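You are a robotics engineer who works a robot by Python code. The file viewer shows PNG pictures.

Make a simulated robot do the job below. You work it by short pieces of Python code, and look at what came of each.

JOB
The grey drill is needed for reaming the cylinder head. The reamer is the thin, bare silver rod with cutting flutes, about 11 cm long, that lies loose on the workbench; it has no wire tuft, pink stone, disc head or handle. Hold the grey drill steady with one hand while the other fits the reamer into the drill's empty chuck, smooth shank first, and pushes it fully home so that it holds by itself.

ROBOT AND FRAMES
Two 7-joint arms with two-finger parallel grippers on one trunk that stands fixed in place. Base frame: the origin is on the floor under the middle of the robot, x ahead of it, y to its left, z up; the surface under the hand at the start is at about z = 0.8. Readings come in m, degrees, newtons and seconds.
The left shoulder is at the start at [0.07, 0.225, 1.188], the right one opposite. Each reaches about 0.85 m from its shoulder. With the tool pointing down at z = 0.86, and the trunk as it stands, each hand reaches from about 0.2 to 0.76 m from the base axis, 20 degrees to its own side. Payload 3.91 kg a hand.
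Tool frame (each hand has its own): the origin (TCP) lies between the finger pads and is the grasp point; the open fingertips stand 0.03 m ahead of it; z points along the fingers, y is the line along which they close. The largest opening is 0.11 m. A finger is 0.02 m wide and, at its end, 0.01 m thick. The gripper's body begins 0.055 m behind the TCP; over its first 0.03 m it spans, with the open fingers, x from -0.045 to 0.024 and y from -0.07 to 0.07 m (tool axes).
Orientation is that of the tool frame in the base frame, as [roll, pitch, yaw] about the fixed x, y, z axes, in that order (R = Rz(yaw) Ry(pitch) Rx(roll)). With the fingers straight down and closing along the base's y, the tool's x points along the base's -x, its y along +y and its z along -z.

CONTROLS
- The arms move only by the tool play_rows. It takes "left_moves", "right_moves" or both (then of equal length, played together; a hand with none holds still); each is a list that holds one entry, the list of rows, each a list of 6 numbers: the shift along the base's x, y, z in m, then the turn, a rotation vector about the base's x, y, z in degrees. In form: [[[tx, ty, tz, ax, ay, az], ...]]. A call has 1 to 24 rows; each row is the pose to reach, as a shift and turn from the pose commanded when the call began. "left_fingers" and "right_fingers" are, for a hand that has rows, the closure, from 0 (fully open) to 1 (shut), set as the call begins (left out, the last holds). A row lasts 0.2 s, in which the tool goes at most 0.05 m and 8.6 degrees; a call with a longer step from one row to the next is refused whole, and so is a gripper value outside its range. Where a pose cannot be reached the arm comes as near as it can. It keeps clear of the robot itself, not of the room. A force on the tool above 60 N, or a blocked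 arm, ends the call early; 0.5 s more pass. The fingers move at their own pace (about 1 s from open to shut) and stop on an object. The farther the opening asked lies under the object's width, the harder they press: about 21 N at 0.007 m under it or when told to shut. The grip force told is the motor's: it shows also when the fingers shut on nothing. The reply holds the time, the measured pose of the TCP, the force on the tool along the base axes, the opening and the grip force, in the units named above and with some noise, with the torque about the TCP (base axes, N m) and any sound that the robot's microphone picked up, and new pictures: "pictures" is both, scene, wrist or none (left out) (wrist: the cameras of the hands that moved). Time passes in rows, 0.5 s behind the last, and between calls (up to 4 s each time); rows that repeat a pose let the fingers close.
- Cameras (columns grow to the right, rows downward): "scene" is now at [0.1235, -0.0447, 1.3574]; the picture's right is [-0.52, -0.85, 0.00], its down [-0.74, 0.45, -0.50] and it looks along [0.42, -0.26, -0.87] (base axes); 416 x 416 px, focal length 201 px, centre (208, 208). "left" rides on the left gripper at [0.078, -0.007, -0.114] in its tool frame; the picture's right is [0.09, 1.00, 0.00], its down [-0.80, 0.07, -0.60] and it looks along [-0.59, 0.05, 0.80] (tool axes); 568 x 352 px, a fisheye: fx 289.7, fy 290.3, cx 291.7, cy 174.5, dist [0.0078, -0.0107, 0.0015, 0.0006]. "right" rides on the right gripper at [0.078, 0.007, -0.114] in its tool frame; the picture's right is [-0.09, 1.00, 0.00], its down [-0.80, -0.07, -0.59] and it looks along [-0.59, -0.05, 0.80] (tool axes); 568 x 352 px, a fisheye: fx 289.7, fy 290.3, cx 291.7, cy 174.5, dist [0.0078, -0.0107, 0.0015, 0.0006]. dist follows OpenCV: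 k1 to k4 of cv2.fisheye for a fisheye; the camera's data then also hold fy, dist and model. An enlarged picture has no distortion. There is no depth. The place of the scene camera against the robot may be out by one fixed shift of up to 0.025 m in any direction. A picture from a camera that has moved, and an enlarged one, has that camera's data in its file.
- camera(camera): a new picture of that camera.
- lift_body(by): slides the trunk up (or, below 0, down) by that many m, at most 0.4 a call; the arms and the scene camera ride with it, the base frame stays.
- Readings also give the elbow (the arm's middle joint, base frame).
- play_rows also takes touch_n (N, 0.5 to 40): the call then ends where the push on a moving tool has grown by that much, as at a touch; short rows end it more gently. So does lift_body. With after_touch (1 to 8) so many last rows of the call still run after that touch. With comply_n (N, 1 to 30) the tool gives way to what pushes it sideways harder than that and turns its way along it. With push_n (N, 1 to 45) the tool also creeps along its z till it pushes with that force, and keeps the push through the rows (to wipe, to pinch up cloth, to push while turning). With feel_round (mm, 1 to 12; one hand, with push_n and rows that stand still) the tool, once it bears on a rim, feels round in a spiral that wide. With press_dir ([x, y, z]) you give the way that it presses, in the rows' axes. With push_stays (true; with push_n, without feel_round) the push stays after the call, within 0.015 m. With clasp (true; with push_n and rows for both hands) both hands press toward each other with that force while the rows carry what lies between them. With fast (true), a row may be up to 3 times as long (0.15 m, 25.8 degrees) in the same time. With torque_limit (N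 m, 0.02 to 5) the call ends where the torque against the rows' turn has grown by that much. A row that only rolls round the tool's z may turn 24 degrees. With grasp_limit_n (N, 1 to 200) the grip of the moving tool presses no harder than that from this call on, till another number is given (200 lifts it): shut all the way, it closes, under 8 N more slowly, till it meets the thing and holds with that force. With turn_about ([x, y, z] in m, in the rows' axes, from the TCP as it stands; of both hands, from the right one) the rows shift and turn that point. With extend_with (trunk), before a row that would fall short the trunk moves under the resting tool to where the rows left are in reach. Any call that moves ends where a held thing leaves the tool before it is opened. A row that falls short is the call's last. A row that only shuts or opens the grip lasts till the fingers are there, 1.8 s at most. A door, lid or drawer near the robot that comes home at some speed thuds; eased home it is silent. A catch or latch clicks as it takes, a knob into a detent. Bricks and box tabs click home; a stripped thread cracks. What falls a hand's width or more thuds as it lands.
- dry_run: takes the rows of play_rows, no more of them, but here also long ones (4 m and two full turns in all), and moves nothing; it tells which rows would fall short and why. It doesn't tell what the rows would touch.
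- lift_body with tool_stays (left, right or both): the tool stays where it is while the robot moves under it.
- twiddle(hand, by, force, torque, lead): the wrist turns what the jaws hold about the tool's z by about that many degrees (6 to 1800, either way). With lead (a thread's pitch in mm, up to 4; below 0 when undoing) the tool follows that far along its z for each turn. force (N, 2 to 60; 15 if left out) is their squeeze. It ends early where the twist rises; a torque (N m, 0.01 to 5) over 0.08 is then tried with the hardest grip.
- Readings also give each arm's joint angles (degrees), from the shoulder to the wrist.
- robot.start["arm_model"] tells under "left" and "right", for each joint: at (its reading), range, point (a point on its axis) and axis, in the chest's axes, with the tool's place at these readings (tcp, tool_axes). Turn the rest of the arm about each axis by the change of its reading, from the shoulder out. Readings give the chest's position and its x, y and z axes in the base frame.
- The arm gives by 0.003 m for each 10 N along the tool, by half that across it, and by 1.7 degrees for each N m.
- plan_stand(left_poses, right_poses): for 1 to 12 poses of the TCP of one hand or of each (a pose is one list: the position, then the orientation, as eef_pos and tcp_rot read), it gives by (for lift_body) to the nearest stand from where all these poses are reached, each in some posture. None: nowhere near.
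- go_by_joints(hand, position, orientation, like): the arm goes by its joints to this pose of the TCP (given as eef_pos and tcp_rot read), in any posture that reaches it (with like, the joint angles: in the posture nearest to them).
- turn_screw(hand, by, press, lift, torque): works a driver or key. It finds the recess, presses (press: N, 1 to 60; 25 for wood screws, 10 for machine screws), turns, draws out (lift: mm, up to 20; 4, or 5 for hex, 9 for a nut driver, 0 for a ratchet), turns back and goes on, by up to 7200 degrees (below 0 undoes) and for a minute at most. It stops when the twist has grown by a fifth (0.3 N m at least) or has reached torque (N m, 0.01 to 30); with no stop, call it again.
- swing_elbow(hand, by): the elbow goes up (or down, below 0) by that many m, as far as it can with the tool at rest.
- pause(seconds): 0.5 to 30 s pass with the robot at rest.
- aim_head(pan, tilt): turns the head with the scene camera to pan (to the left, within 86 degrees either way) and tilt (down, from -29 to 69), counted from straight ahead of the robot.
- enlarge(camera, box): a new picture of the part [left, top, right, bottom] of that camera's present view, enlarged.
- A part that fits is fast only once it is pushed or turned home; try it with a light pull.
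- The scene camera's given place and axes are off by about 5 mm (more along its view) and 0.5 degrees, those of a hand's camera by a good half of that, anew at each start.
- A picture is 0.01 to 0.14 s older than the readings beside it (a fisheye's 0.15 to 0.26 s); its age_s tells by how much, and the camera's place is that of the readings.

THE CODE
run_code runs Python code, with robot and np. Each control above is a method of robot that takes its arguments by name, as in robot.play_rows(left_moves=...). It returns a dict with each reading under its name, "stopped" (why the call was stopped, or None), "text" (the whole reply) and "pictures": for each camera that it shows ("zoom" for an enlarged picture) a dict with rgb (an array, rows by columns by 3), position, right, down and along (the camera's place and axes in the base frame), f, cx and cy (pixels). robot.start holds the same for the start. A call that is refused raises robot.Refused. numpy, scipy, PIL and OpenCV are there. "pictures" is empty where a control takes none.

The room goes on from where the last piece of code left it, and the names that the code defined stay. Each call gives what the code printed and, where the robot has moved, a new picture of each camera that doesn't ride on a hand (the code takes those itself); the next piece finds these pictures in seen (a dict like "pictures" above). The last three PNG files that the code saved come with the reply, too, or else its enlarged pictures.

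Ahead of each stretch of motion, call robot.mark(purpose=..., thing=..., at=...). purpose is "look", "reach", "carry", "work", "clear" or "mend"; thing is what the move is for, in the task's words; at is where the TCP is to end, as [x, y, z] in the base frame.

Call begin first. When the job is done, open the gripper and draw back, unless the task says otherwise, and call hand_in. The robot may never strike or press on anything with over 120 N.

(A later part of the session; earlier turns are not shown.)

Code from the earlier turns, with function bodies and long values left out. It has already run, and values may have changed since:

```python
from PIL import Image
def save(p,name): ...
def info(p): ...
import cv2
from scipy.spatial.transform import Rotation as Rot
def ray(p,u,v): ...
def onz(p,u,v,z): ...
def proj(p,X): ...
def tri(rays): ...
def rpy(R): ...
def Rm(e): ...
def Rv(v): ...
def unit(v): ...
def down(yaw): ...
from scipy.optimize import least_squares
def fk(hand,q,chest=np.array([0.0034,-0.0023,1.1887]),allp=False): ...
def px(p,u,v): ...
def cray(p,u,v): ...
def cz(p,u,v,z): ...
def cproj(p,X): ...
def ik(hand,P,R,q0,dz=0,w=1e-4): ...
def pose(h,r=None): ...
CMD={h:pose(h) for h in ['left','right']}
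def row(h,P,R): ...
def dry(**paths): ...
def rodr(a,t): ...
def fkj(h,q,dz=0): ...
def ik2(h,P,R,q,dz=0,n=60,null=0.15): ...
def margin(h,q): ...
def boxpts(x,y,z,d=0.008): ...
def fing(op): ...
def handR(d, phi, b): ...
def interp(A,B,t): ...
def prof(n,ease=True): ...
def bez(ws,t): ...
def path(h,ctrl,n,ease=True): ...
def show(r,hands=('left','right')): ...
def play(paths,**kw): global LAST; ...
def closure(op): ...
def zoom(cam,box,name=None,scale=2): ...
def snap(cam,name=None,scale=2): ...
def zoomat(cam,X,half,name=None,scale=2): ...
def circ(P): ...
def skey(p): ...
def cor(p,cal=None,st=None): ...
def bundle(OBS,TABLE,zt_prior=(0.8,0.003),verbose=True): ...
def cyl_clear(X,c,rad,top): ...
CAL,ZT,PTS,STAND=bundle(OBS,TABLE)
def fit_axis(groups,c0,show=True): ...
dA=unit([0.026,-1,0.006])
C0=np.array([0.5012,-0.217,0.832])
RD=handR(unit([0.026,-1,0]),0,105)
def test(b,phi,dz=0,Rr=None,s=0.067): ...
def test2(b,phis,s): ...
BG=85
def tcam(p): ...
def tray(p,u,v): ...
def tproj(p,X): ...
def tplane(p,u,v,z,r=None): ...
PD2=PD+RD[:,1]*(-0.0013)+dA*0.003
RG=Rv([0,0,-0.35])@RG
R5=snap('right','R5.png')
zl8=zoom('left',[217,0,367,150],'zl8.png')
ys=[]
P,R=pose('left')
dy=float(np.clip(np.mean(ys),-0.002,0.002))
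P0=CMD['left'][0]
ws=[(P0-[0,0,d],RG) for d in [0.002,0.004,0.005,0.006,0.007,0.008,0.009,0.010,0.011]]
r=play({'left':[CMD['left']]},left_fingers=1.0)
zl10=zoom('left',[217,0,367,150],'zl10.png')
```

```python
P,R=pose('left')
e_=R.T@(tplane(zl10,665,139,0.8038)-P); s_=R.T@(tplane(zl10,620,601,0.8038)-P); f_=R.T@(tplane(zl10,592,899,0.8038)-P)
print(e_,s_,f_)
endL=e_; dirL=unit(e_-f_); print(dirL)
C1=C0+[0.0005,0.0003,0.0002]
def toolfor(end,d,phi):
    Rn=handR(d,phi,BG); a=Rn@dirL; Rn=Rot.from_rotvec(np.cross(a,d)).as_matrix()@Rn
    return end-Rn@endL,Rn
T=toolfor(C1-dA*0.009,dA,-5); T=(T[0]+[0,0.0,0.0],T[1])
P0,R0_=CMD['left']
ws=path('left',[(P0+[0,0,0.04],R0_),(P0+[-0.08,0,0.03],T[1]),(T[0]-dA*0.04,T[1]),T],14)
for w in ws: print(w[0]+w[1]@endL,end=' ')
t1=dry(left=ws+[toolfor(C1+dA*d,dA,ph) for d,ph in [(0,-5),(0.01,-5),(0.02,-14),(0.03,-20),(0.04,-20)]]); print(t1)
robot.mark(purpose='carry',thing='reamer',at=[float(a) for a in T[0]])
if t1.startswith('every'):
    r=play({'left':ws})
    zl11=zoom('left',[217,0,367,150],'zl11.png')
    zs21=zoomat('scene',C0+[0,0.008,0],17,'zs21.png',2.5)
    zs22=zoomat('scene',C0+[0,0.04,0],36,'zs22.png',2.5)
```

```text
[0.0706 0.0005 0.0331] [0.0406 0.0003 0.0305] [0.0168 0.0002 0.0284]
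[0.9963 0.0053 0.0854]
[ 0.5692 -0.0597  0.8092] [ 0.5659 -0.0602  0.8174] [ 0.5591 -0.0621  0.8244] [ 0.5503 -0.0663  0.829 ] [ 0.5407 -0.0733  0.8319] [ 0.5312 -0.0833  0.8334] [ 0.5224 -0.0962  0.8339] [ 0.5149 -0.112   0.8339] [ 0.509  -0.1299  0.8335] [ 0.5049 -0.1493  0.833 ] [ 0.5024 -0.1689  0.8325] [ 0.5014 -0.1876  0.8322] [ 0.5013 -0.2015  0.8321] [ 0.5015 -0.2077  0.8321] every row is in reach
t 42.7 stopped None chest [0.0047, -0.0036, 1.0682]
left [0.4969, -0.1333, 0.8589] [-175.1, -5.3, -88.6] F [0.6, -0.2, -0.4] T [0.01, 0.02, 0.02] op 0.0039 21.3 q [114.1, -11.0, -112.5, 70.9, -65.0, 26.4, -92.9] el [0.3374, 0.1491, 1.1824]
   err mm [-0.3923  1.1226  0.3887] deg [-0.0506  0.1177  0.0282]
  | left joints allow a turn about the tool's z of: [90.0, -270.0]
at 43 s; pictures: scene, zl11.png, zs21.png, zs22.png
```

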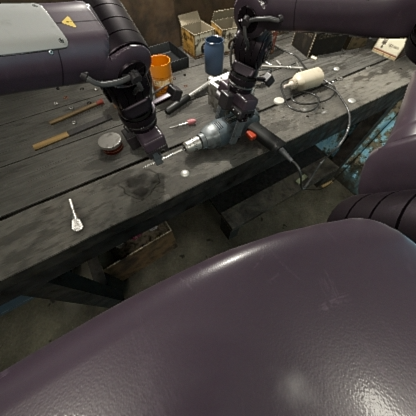

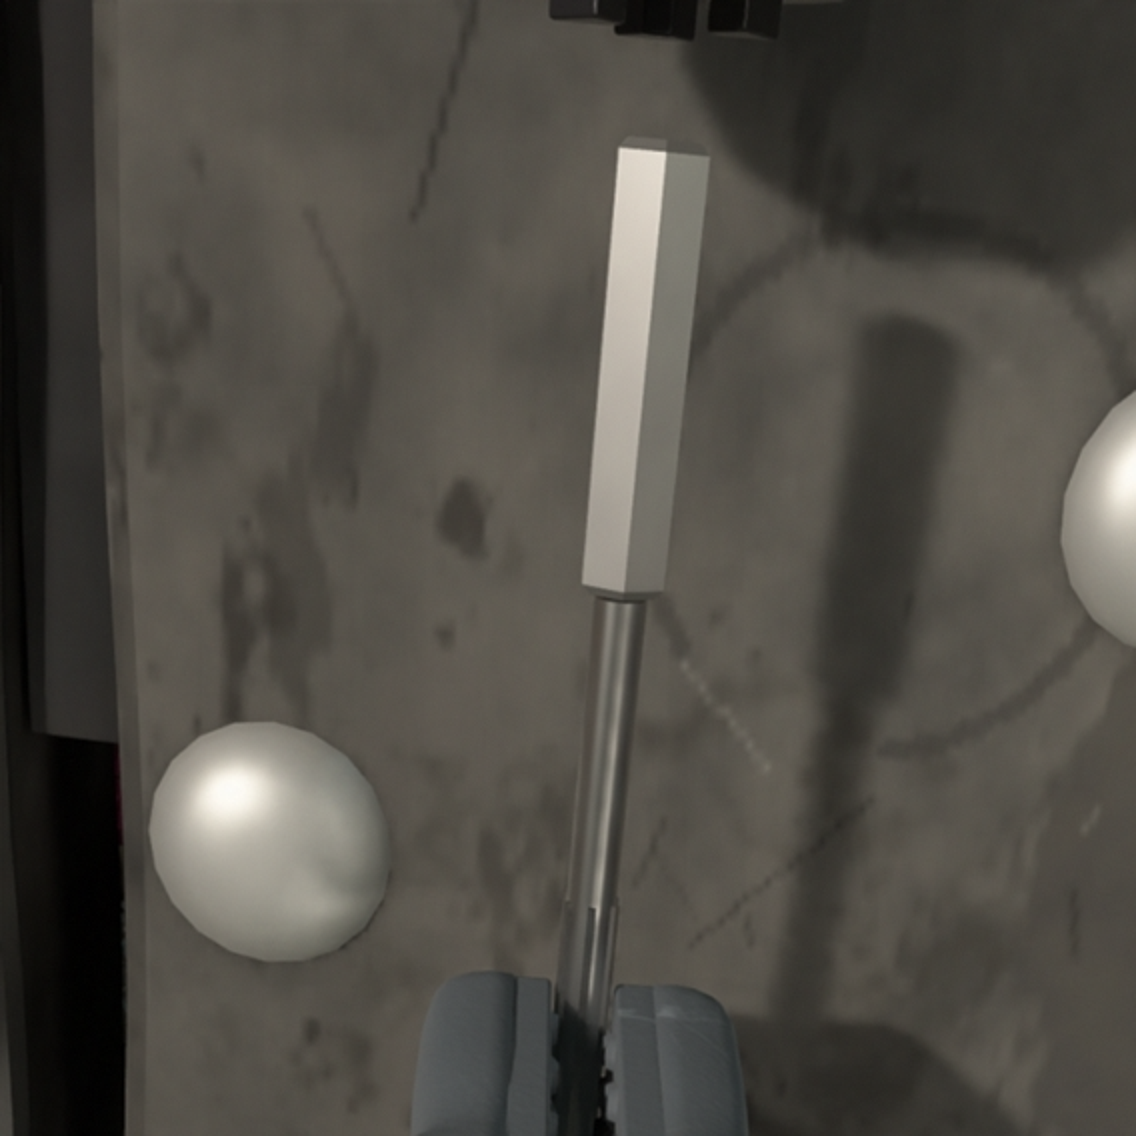

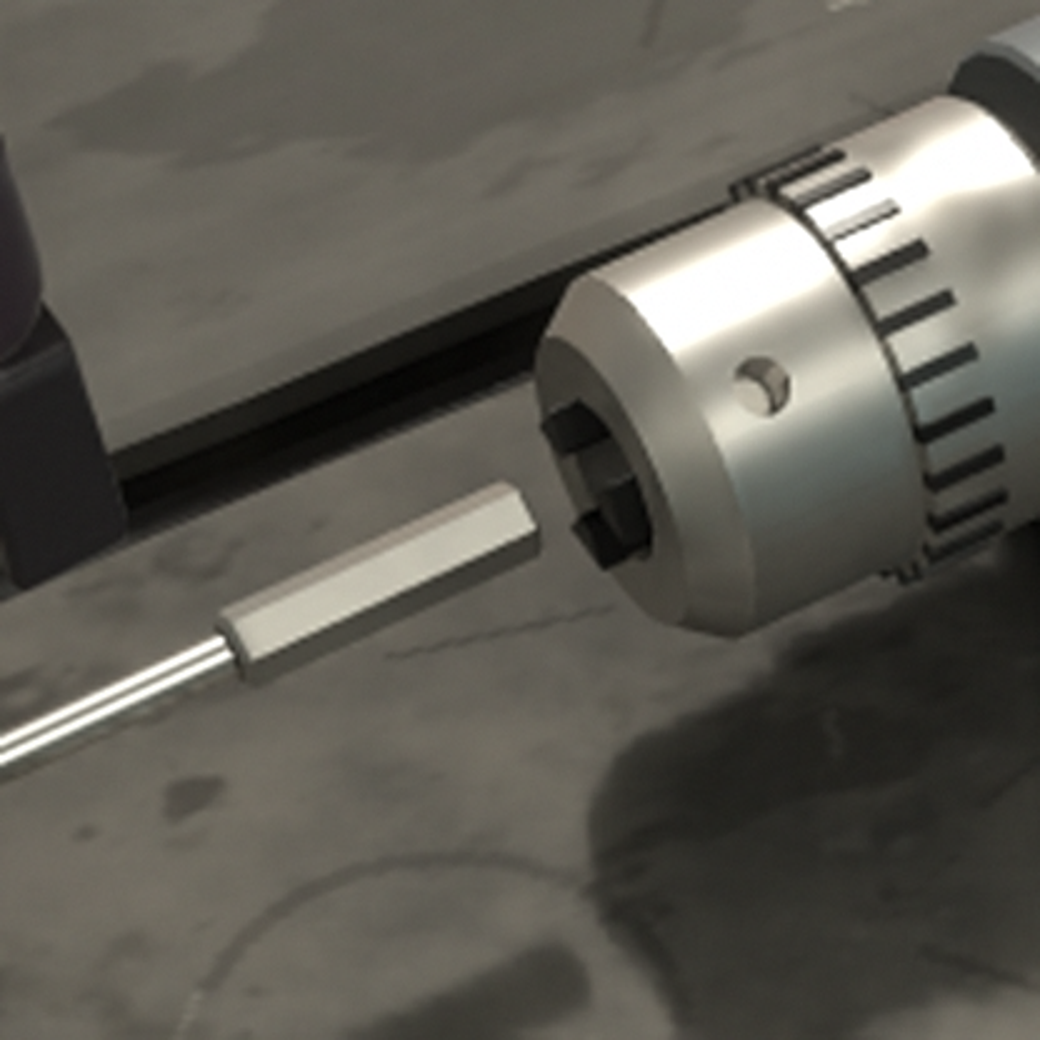

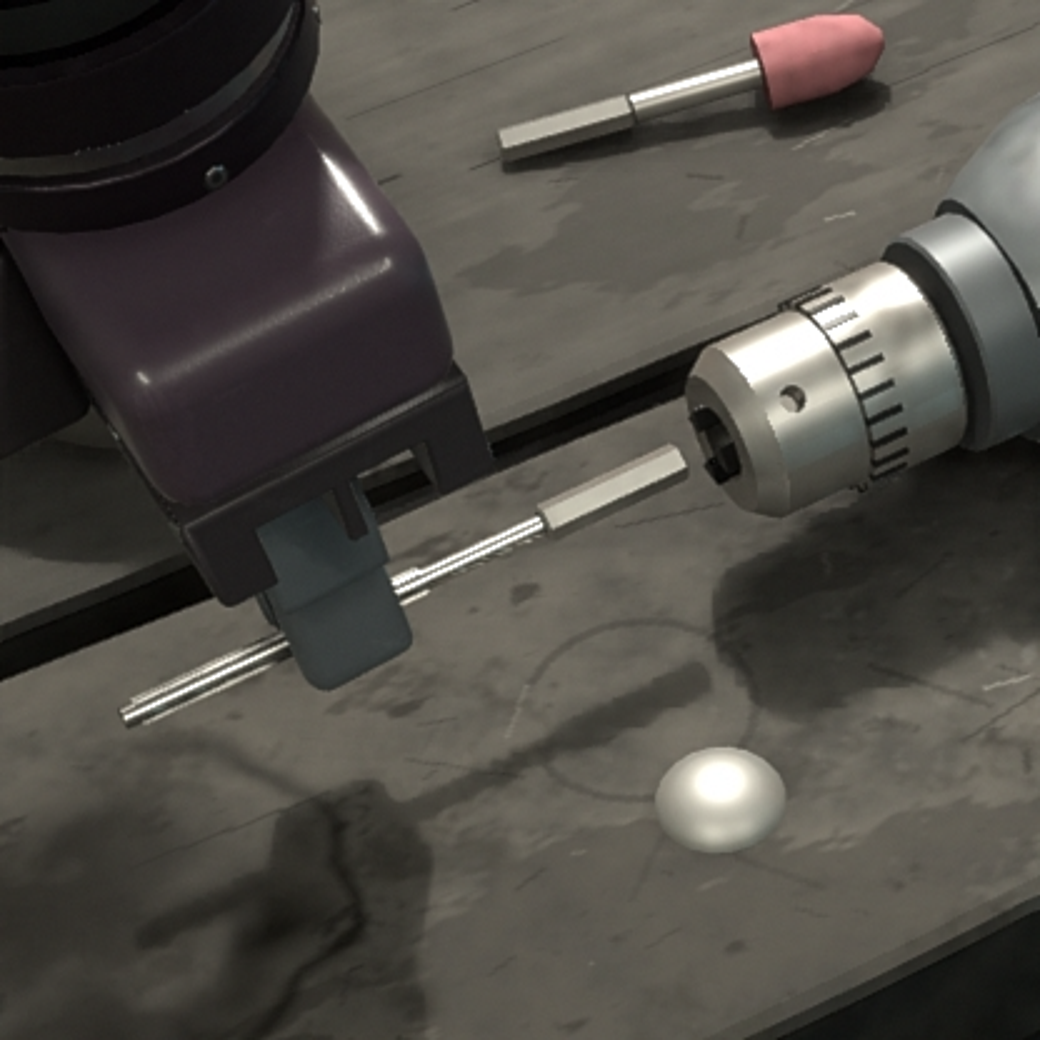

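```python
from scipy.ndimage import map_coordinates, gaussian_filter1d
def edge(p,a,b,w=9,n=25):
    # sub-pixel straight edge near the segment a-b (display px); returns two end points
    g=np.asarray(p['rgb']).astype(float); s=p['s']; a=np.array(a,float); b=np.array(b,float); t=unit(b-a); nn=np.array([-t[1],t[0]])
    o=np.arange(-w,w+.01,0.25); ts=np.linspace(0,1,n); ds=[]; ws=[]
    for k in ts:
        c=a+(b-a)*k; pr=0
        for j in (-2,0,2):
            X=(c+t*j+o[:,None]*nn+0.5)/s-0.5
            pr=pr+np.stack([map_coordinates(g[...,ch],[X[:,1],X[:,0]],order=1) for ch in range(3)],1)
        gr=np.linalg.norm(gaussian_filter1d(pr,4,axis=0,order=1),axis=1); i=gr.argmax(); ds.append(o[i]); ws.append(gr[i])
    ds=np.array(ds); f=least_squares(lambda x:(x[0]+x[1]*ts-ds),[np.median(ds),0],loss='cauchy',f_scale=0.7).x
    return a+nn*f[0],b+nn*(f[0]+f[1]),float(np.median(np.abs(f[0]+f[1]*ts-ds)))
def midplane(p,e1,e2,rayf=cray):
    ns=[]
    for e in (e1,e2):
        o,d1=rayf(p,*e[0]); o,d2=rayf(p,*e[1]); ns.append(unit(np.cross(d1,d2)))
    return o,unit(ns[0]+ns[1]),ns
def draw(p,es,name,pts=()):
    im=cv2.resize(np.asarray(p['rgb']).astype(np.uint8),None,fx=p['s'],fy=p['s'],interpolation=cv2.INTER_CUBIC)
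    for e in es: cv2.line(im,tuple((e[0]*16).astype(int)),tuple((e[1]*16).astype(int)),(255,0,0),1,cv2.LINE_AA,4)
    for q in pts: cv2.circle(im,tuple((np.array(q)*16).astype(int)),24,(0,255,0),-1,cv2.LINE_AA,4)
    Image.fromarray(im).save(name)
E=[edge(zs21,(235,604),(495,485)),edge(zs21,(262,676),(530,554)),edge(zs21,(600,266),(725,209)),edge(zs21,(760,629),(870,577))]
print(E)
o,nr,nsr=midplane(zs21,E[0],E[1]); o,nc,nsc=midplane(zs21,E[2],E[3])
print('n',nr,nc)
print('rod plane offset at face',(C1-o)@nr*1000,'width',(C1-o)@(nsr[0]-nsr[1])*1000,'ang',np.degrees(nr@dA))
print('chuck plane offset',(C1+dA*0.012-o)@nc*1000,'width',(C1-o)@(nsc[0]-nsc[1])*1000,'ang',np.degrees(nc@dA))
o,d1=cray(zs22,124,717); o,d2=cray(zs22,683,461); nn=unit(np.cross(d1,d2)); print('whole rod',(C1-o)@nn*1000,np.degrees(nn@dA))
def ring(c,d,rad,n=36):
    a=unit(np.cross(d,[0,0,1])); b=np.cross(a,d); return [c+rad*(np.cos(t)*a+np.sin(t)*b) for t in np.linspace(0,2*np.pi,n,endpoint=False)]
Cs=cz(zs21,612.5,479.5,0.8322); print(Cs)
draw(zs21,E,'o1.png',[cproj(zs21,X) for X in ring(Cs,dA,0.0135)+ring(Cs+dA*0.0055,dA,0.0172)+ring(Cs+dA*0.044,dA,0.0185)+ring(Cs+dA*0.049,dA,0.0215)])
zl12=zoom('left',[192,0,412,220],'zl12.png')
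```

```text
[(array([234.5122, 602.9341]), array([494.4079, 483.7064]), 0.11908748436512062), (array([264.9818, 682.5503]), array([532.3954, 559.2619]), 0.10724289613232862), (array([600.1109, 266.2433]), array([725.5036, 210.1045]), 0.13567498666810895), (array([759.5851, 628.1223]), array([869.7132, 576.3934]), 0.17909547898211087)]
n [-0.7228 -0.0264 -0.6906] [-0.723  -0.0254 -0.6904]
rod plane offset at face 0.19125382696074936 width 7.184220131706125 ang 0.19963116144642004
chuck plane offset -0.09349697814233239 width 33.80967280749792 ang 0.1422334440495064
whole rod -0.09376152665153525 0.10819690164212313
[ 0.5016 -0.2176  0.8322]
at 43 s; pictures: o1.png, zl12.png
```

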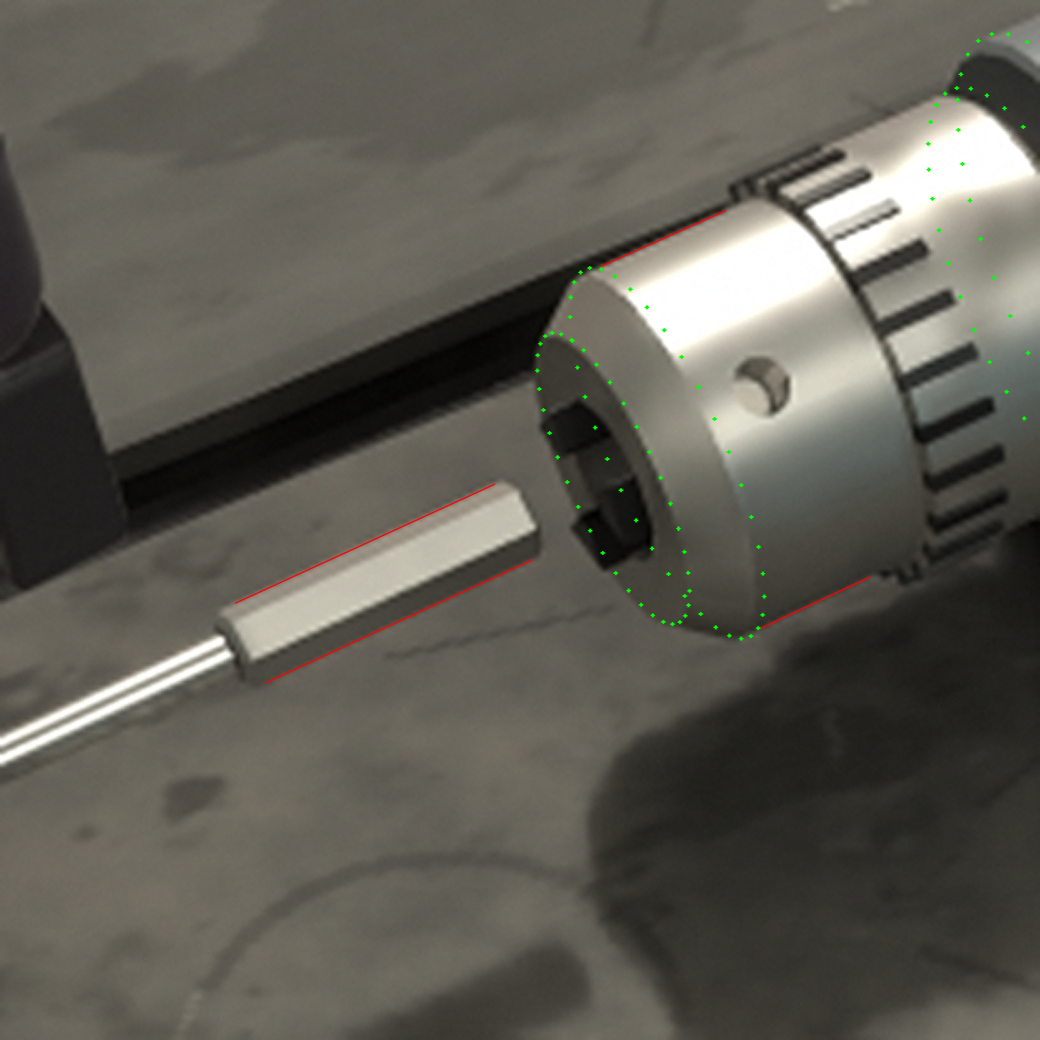

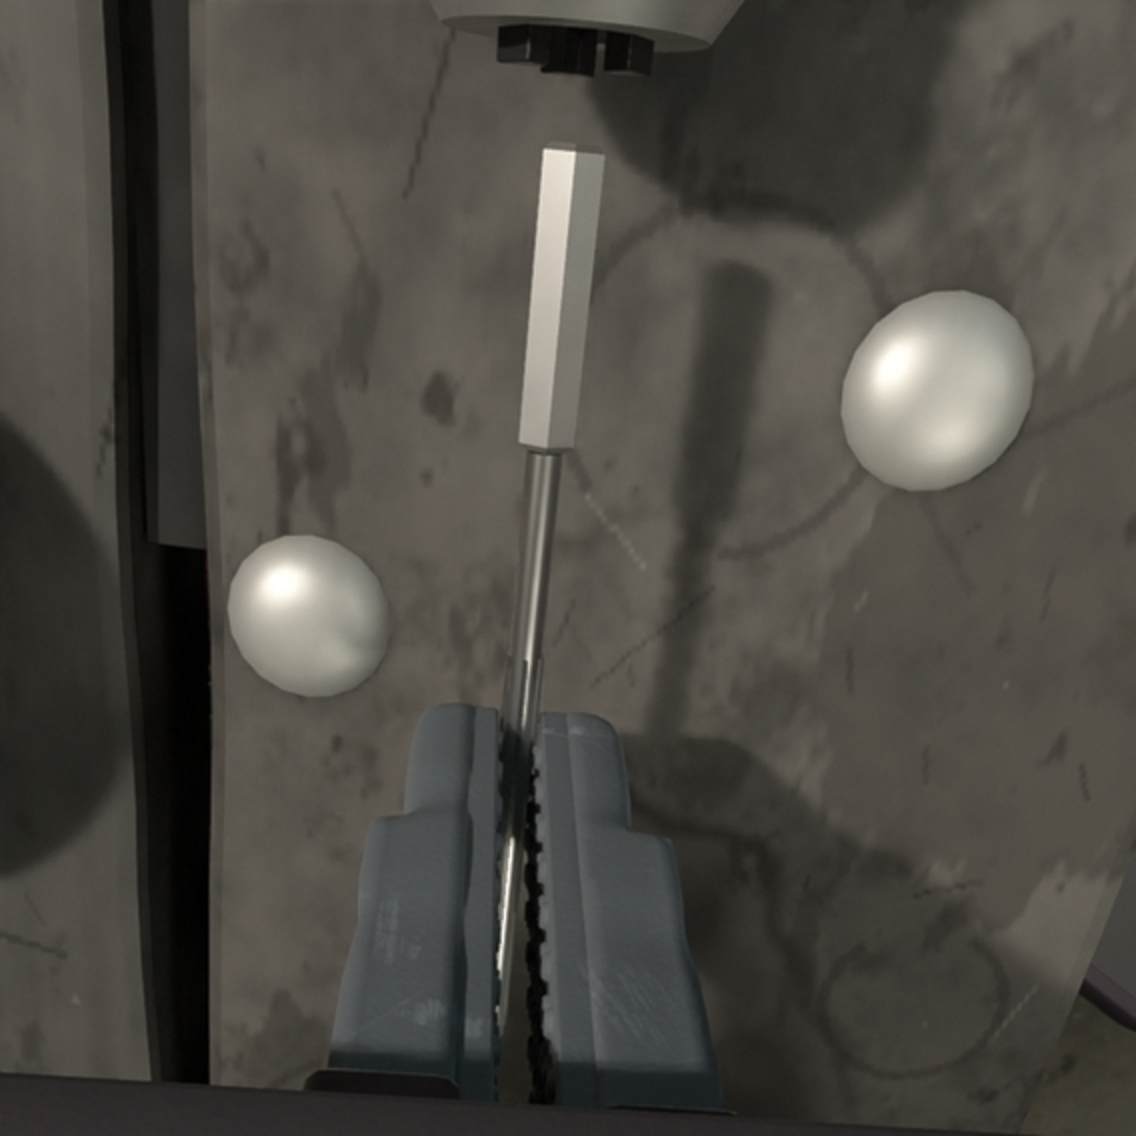

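```python
P,R=pose('left')
o,d1=tray(zl12,441,21); o,d2=tray(zl12,712,45); dist=0.0135/np.sin(np.arccos(d1@d2)/2); Xf=o+unit(d1+d2)*dist
v=Xf-endL; print('face rel. shank end: along',v@dirL,'lateral',R@(v-dirL*(v@dirL)))
P0,R0_=CMD['left']
tgt=P0+[0.0011,0,-0.0013]+dA*0.0055
robot.mark(purpose='work',thing='reamer into the chuck',at=[float(a) for a in tgt+dA*0.035])
r=play({'left':path('left',[(tgt,R0_)],2)})
zl13=zoom('left',[192,0,412,220],'zl13.png')
zs23=zoomat('scene',C0+[0,0.008,0],17,'zs23.png',2.5)
```

```text
face rel. shank end: along 0.009294765007616557 lateral [ 0.0009  0.     -0.0029]
t 43.3 stopped None chest [0.0047, -0.0037, 1.0682]
left [0.4978, -0.14, 0.8578] [-175.1, -5.4, -88.4] F [-0.1, 0.3, 0.1] T [0.01, 0.02, 0.01] op 0.0039 20.7 q [113.8, -12.2, -112.7, 69.6, -65.1, 26.7, -92.9] el [0.3396, 0.1435, 1.1767]
   err mm [-0.7353 -0.0793  0.5558] deg [-0.1508  0.115   0.2281]
  | left joints allow a turn about the tool's z of: [80.0, -270.0]
at 43 s; pictures: scene, zl13.png, zs23.png
```

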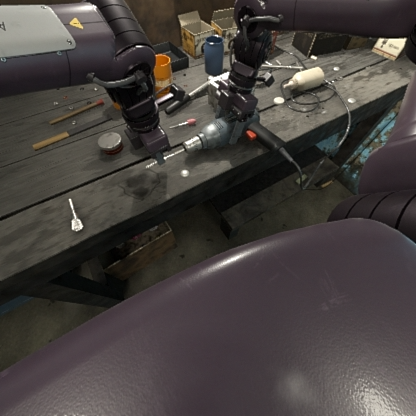

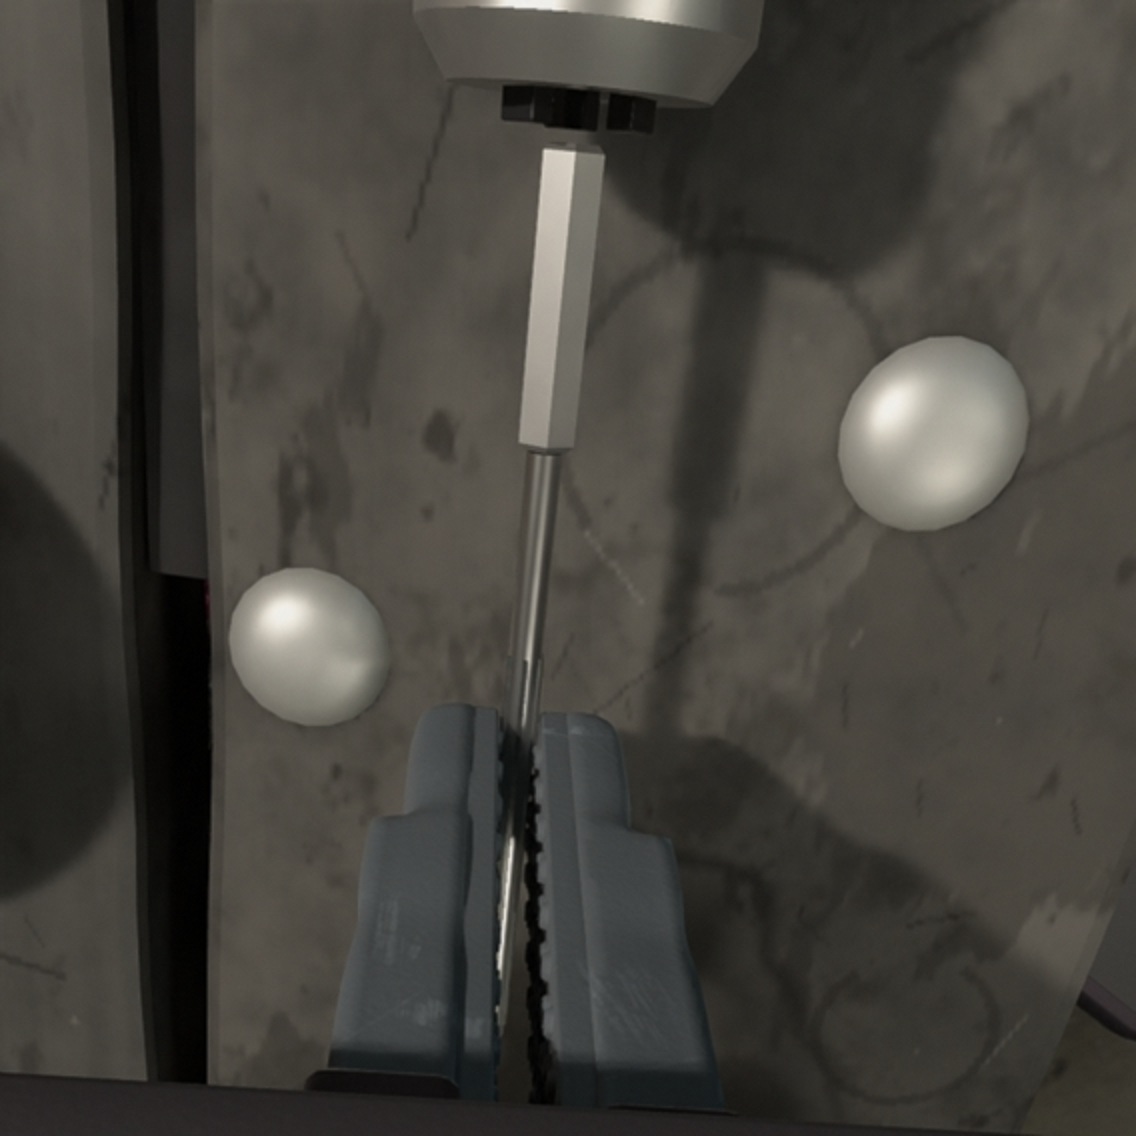

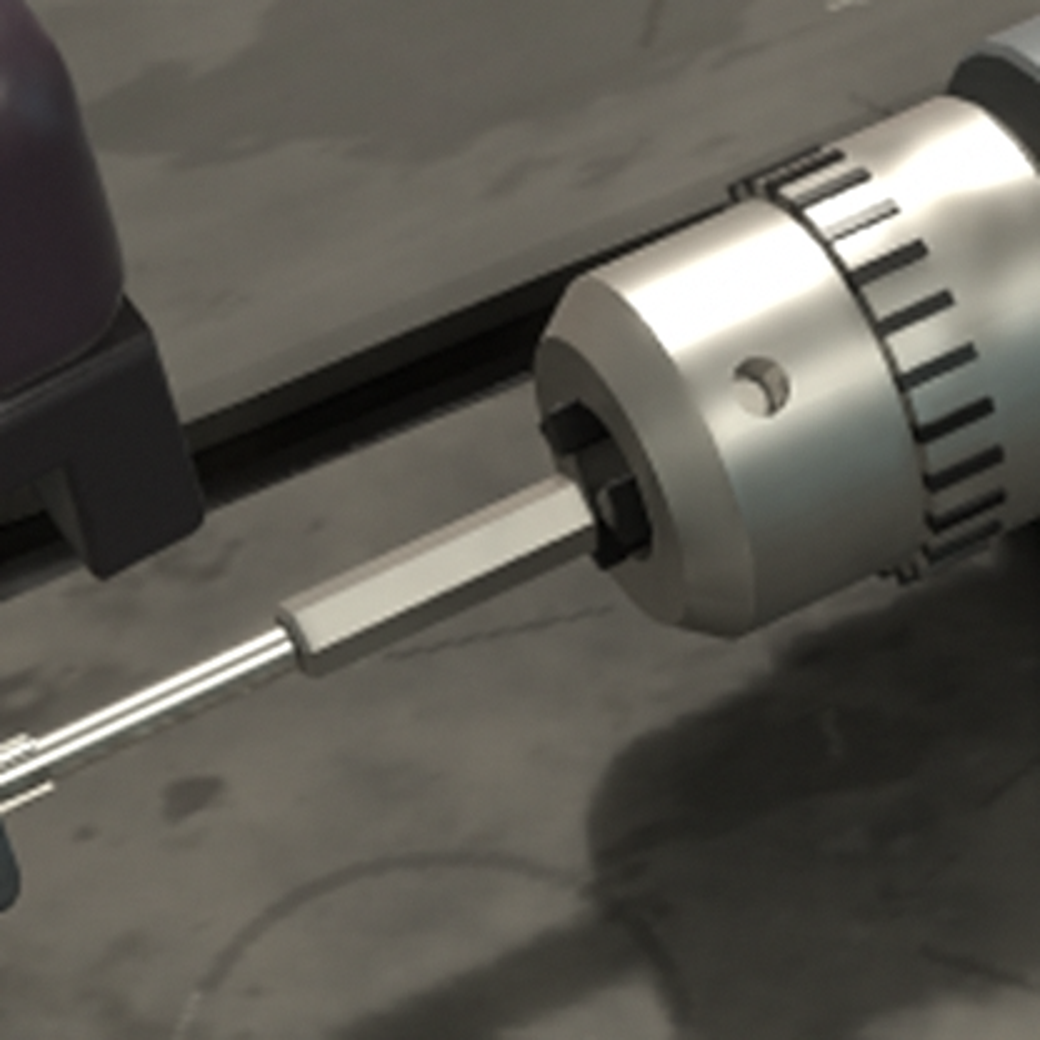

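```python
zs24=zoomat('scene',C0+[0,0.008,0],17,'zs24.png',2.5)
zl14=zoom('left',[192,0,412,220],'zl14.png')
for z in (zs23,zs24):
    E=[edge(z,(295,597),(545,481),w=14),edge(z,(330,672),(570,561),w=7),edge(z,(600,266),(725,209)),edge(z,(760,629),(870,577))]
    o,nr,nsr=midplane(z,E[0],E[1]); o,nc,nsc=midplane(z,E[2],E[3])
    print(E[:2])
    print('rod',(C1-o)@nr*1000,'width',(C1-o)@(nsr[0]-nsr[1])*1000,'ang',np.degrees(nr@dA),'chuck',(C1+dA*0.012-o)@nc*1000, z['position'])
print(zl13['position'],zl14['position'],zl12['position'],zl13['along'],zl14['along'],zl12['along'])
draw(zs24,E,'o1.png')
```

```text
[(array([294.2729, 595.4331]), array([544.4679, 479.8533]), 0.1191370917875283), (array([330.2276, 672.4921]), array([569.9145, 560.8151]), 0.17533032077846988)]
rod -1.2534971075320738 width 7.164151689517712 ang 0.3336081237063655 chuck -0.0675036769378448 [ 0.1238 -0.0456  1.2368]
[(array([294.322 , 595.5388]), array([544.4437, 479.801 ]), 0.1782449779092108), (array([330.2319, 672.5015]), array([569.9005, 560.7849]), 0.20405160392868804)]
rod -1.2477880630416998 width 7.1681143320009895 ang 0.354595250508107 chuck -0.06295382610448996 [ 0.1238 -0.0456  1.2368]
[ 0.4971 -0.2071  0.9779] [ 0.4971 -0.2071  0.9779] [ 0.4973 -0.2002  0.9788] [ 0.0043  0.5146 -0.8574] [ 0.0043  0.5146 -0.8574] [ 0.0043  0.5152 -0.8571]
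at 43 s; pictures: zs24.png, zl14.png, o1.png
```

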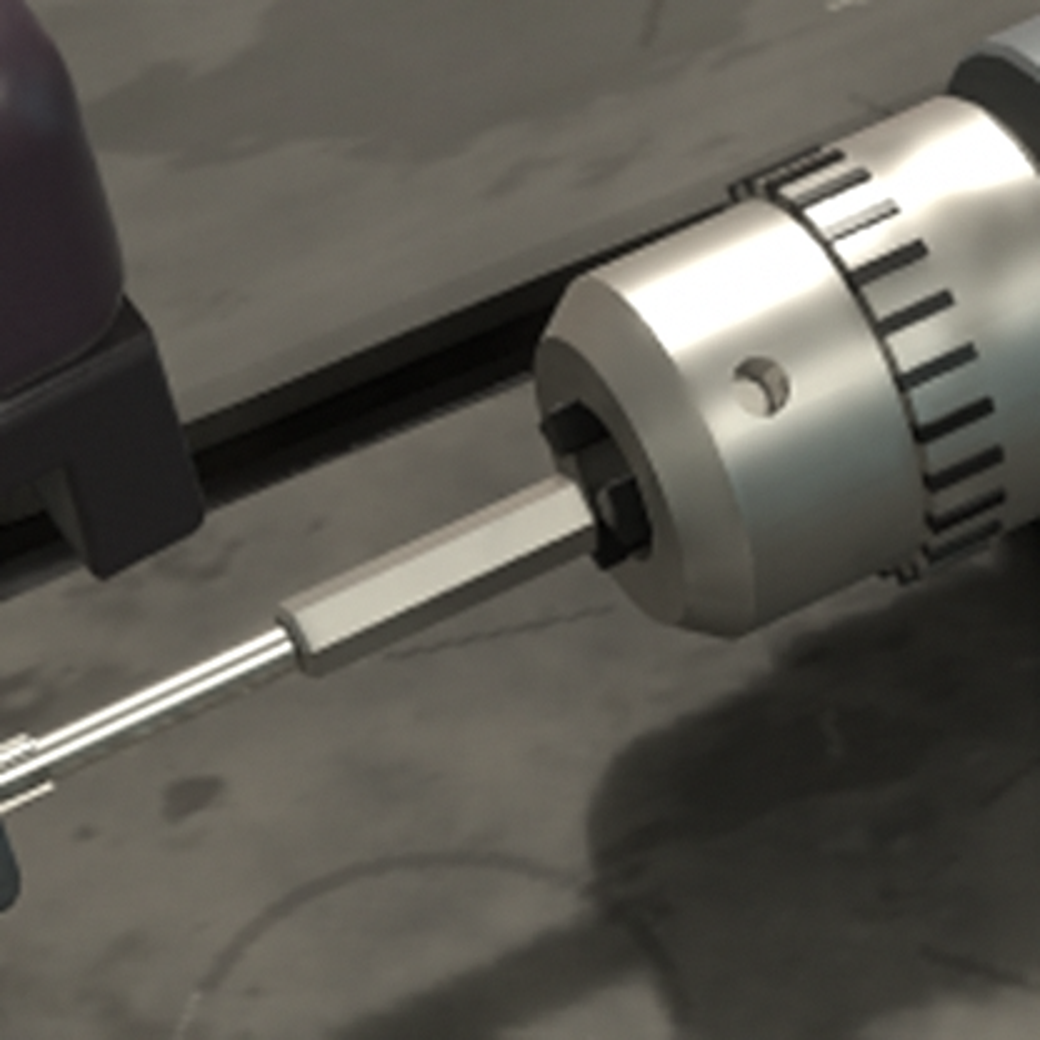

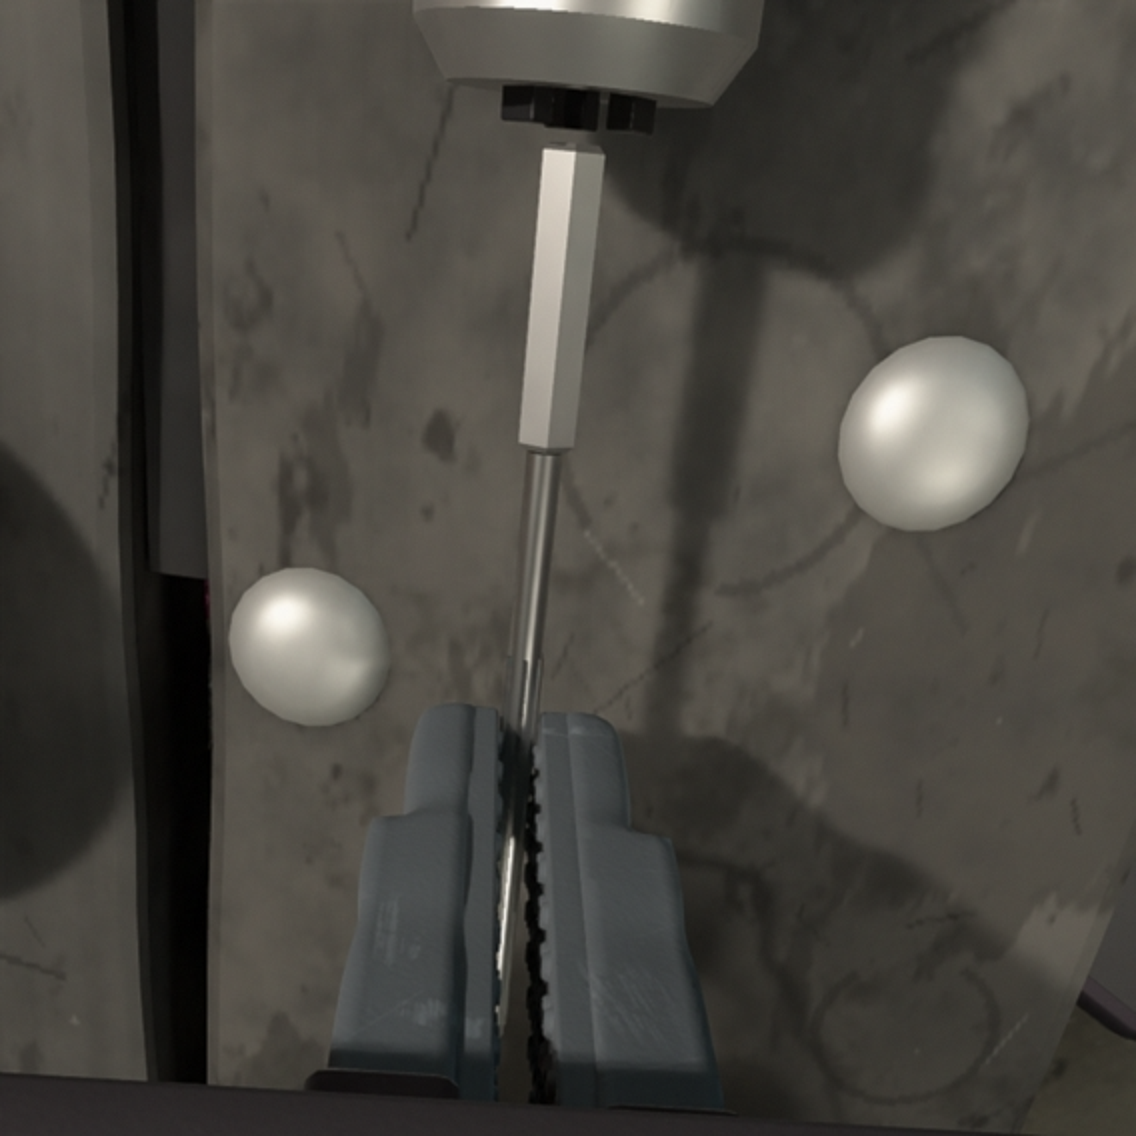

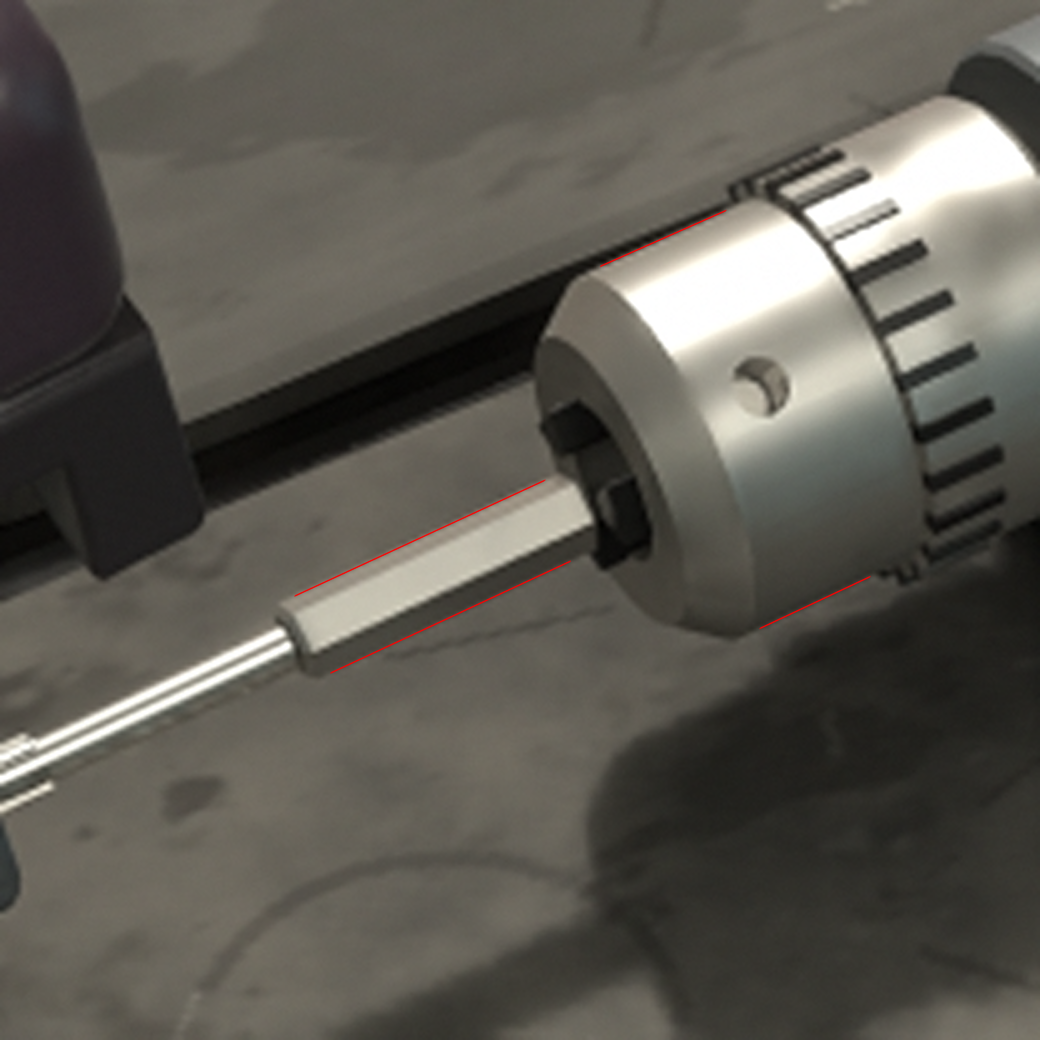

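```python
P,R=pose('left')
for z,a,b in [(zl12,(441,21),(712,45)),(zl14,(445,79),(713,105))]:
    o,d1=tray(z,*a); o,d2=tray(z,*b); dist=0.0135/np.sin(np.arccos(d1@d2)/2); Xf=o+unit(d1+d2)*dist
    v=Xf-endL; print('along',v@dirL,'lateral',R@(v-dirL*(v@dirL)))
# motion of the left camera from bench texture
def gray(z): return cv2.cvtColor(np.asarray(z['rgb']).astype(np.uint8),cv2.COLOR_RGB2GRAY)
g1,g2=gray(zl12),gray(zl14)
m=np.zeros_like(g1); m[20:520,110:250]=255; m[150:520,400:560]=255; m[340:,150:380]=0
for c in [(155,308),(468,195)]: cv2.circle(m,c,60,0,-1)
p1=cv2.goodFeaturesToTrack(cv2.GaussianBlur(g1,(0,0),1.2),50,0.03,10,mask=m)
p2,st,er=cv2.calcOpticalFlowPyrLK(g1,g2,p1,p1+np.float32([0,17]),winSize=(21,21),maxLevel=1,flags=cv2.OPTFLOW_USE_INITIAL_FLOW)
c1=cor(zl12); X=[onz(c1,u+.5,v+.5,ZT) for u,v in p1[:,0]]
def rs(x):
    Q=Rot.from_rotvec(x[3:]).as_matrix(); c=dict(c1,position=c1['position']+x[:3],right=Q@c1['right'],down=Q@c1['down'],along=Q@c1['along'])
    return np.ravel([proj(c,Xi)-0.5-q for Xi,q in zip(X,p2[:,0])])
s=least_squares(rs,np.zeros(6),x_scale=0.001,loss='soft_l1',f_scale=0.3); print(len(X),s.x[:3]*1000,np.degrees(s.x[3:]),np.median(np.abs(s.fun)))
print('tip moved',(s.x[:3]+np.cross(s.x[3:],C1-c1['position']))*1000)
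```

```text
along 0.009294765007616557 lateral [ 0.0009  0.     -0.0029]
along 0.004384083388723087 lateral [ 0.0001 -0.     -0.0015]
50 [ 1.9114 -6.951  -2.1924] [0.843  0.3212 0.4108] 1.9050585934047035
tip moved [ 1.1878 -4.7541 -2.425 ]
at 43 s; pictures: none, as the robot has not moved
```

```python
r=robot.pause(seconds=0.5); LAST=r; show(r)
zs25=zoomat('scene',C0+[0,0.008,0],17,'zs25.png',2.5)
zl15=zoom('left',[192,0,412,220],'zl15.png')
print(zl15['position'])
```

```text
t 43.8 stopped None chest [0.0047, -0.0036, 1.0682]
left [0.4978, -0.14, 0.8577] [-175.1, -5.4, -88.5] F [0.4, 0.0, -0.4] T [0.0, -0.01, -0.02] op 0.0039 20.8 q [113.8, -12.2, -112.7, 69.6, -65.0, 26.7, -92.9] el [0.3379, 0.1431, 1.1784]
   err mm [-0.7353 -0.0793  0.4558] deg [-0.1507  0.1152  0.1281]
right [0.5084, -0.3587, 0.8428] [179.8, 15.0, -88.7] F [-4.3, -1.9, 0.7] T [0.0, -0.14, 0.02] op 0.0707 20.6 q [121.8, 58.8, -129.5, 87.0, -72.8, 30.0, 25.3] el [0.2225, -0.4743, 1.1465]
   err mm [1.6494 1.7899 0.295 ] deg [-0.0047  0.1931 -0.1376]
[ 0.4972 -0.207   0.9779]
at 44 s; pictures: scene, zs25.png, zl15.png
```

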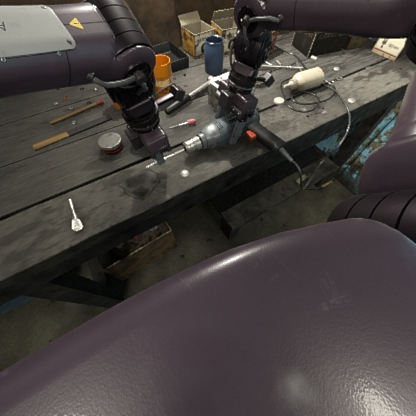

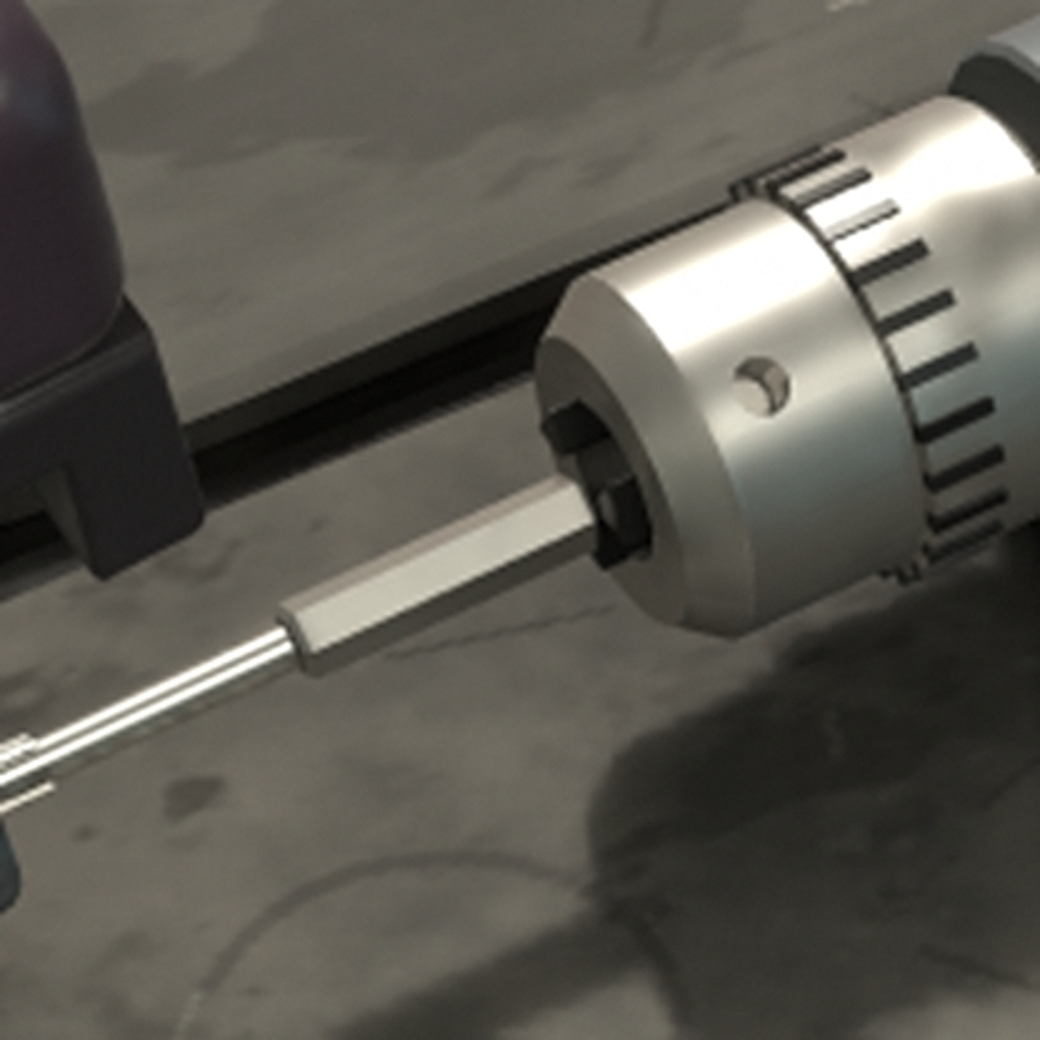

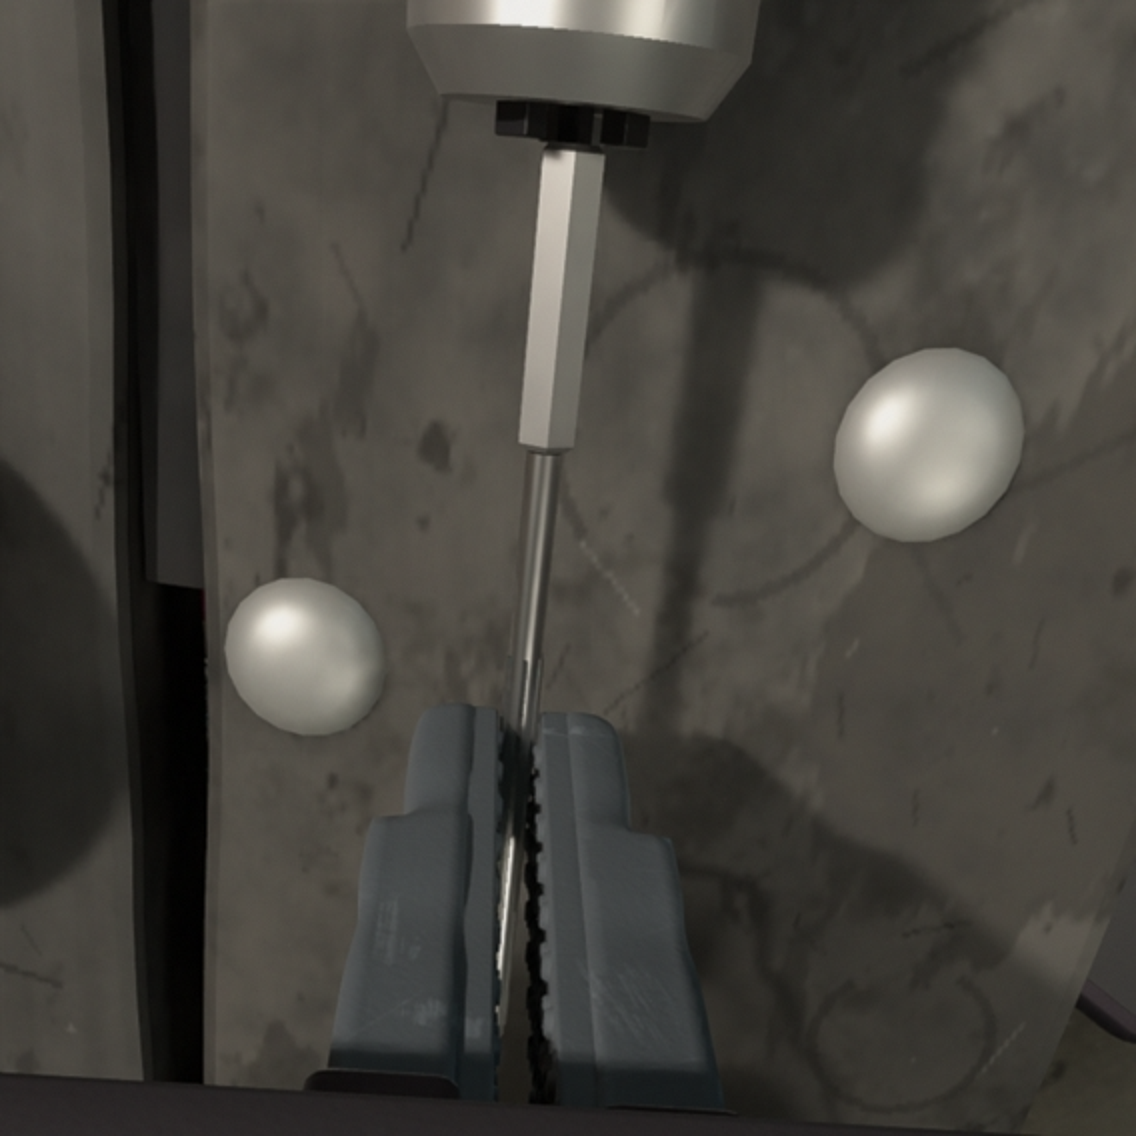

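```python
P0,R0_=CMD['left']
tgt=P0+[0.0005,0,0.0013]
r=play({'left':[(tgt,R0_)]*3})
zs26=zoomat('scene',C0+[0,0.008,0],17,'zs26.png',2.5)
zl16=zoom('left',[192,0,412,220],'zl16.png')
def scene_off(z,du=0,dv=0):
    E=[edge(z,(295+du,597+dv),(520+du,492+dv),w=12),edge(z,(330+du,672+dv),(540+du,575+dv),w=12),edge(z,(600,266),(725,209)),edge(z,(760,629),(870,577))]
    o,nr,nsr=midplane(z,E[0],E[1]); o,nc,nsc=midplane(z,E[2],E[3])
    print('rod',(C1-o)@nr*1000,'width',(C1-o)@(nsr[0]-nsr[1])*1000,'ang',np.degrees(nr@dA),'chuck',(C1+dA*0.012-o)@nc*1000)
    return E
E=scene_off(zs26,0,-15); draw(zs26,E,'zs26.png')
```

```text
t 44.5 stopped None chest [0.0047, -0.0036, 1.0682]
left [0.4983, -0.1403, 0.8587] [-175.1, -5.4, -88.5] F [0.1, -0.4, 0.7] T [0.01, 0.01, 0.0] op 0.0039 21.4 q [113.9, -12.2, -112.7, 69.4, -65.1, 26.8, -93.0] el [0.3375, 0.1429, 1.1768]
   err mm [-0.7353 -0.3793  0.1558] deg [-0.1507  0.1152  0.1281]
  | left joints allow a turn about the tool's z of: [80.0, -270.0]
rod 0.25327846451592967 width 7.141064817282328 ang 0.3637333412017517 chuck -0.028534418061066495
at 45 s; pictures: scene, zl16.png, zs26.png
```

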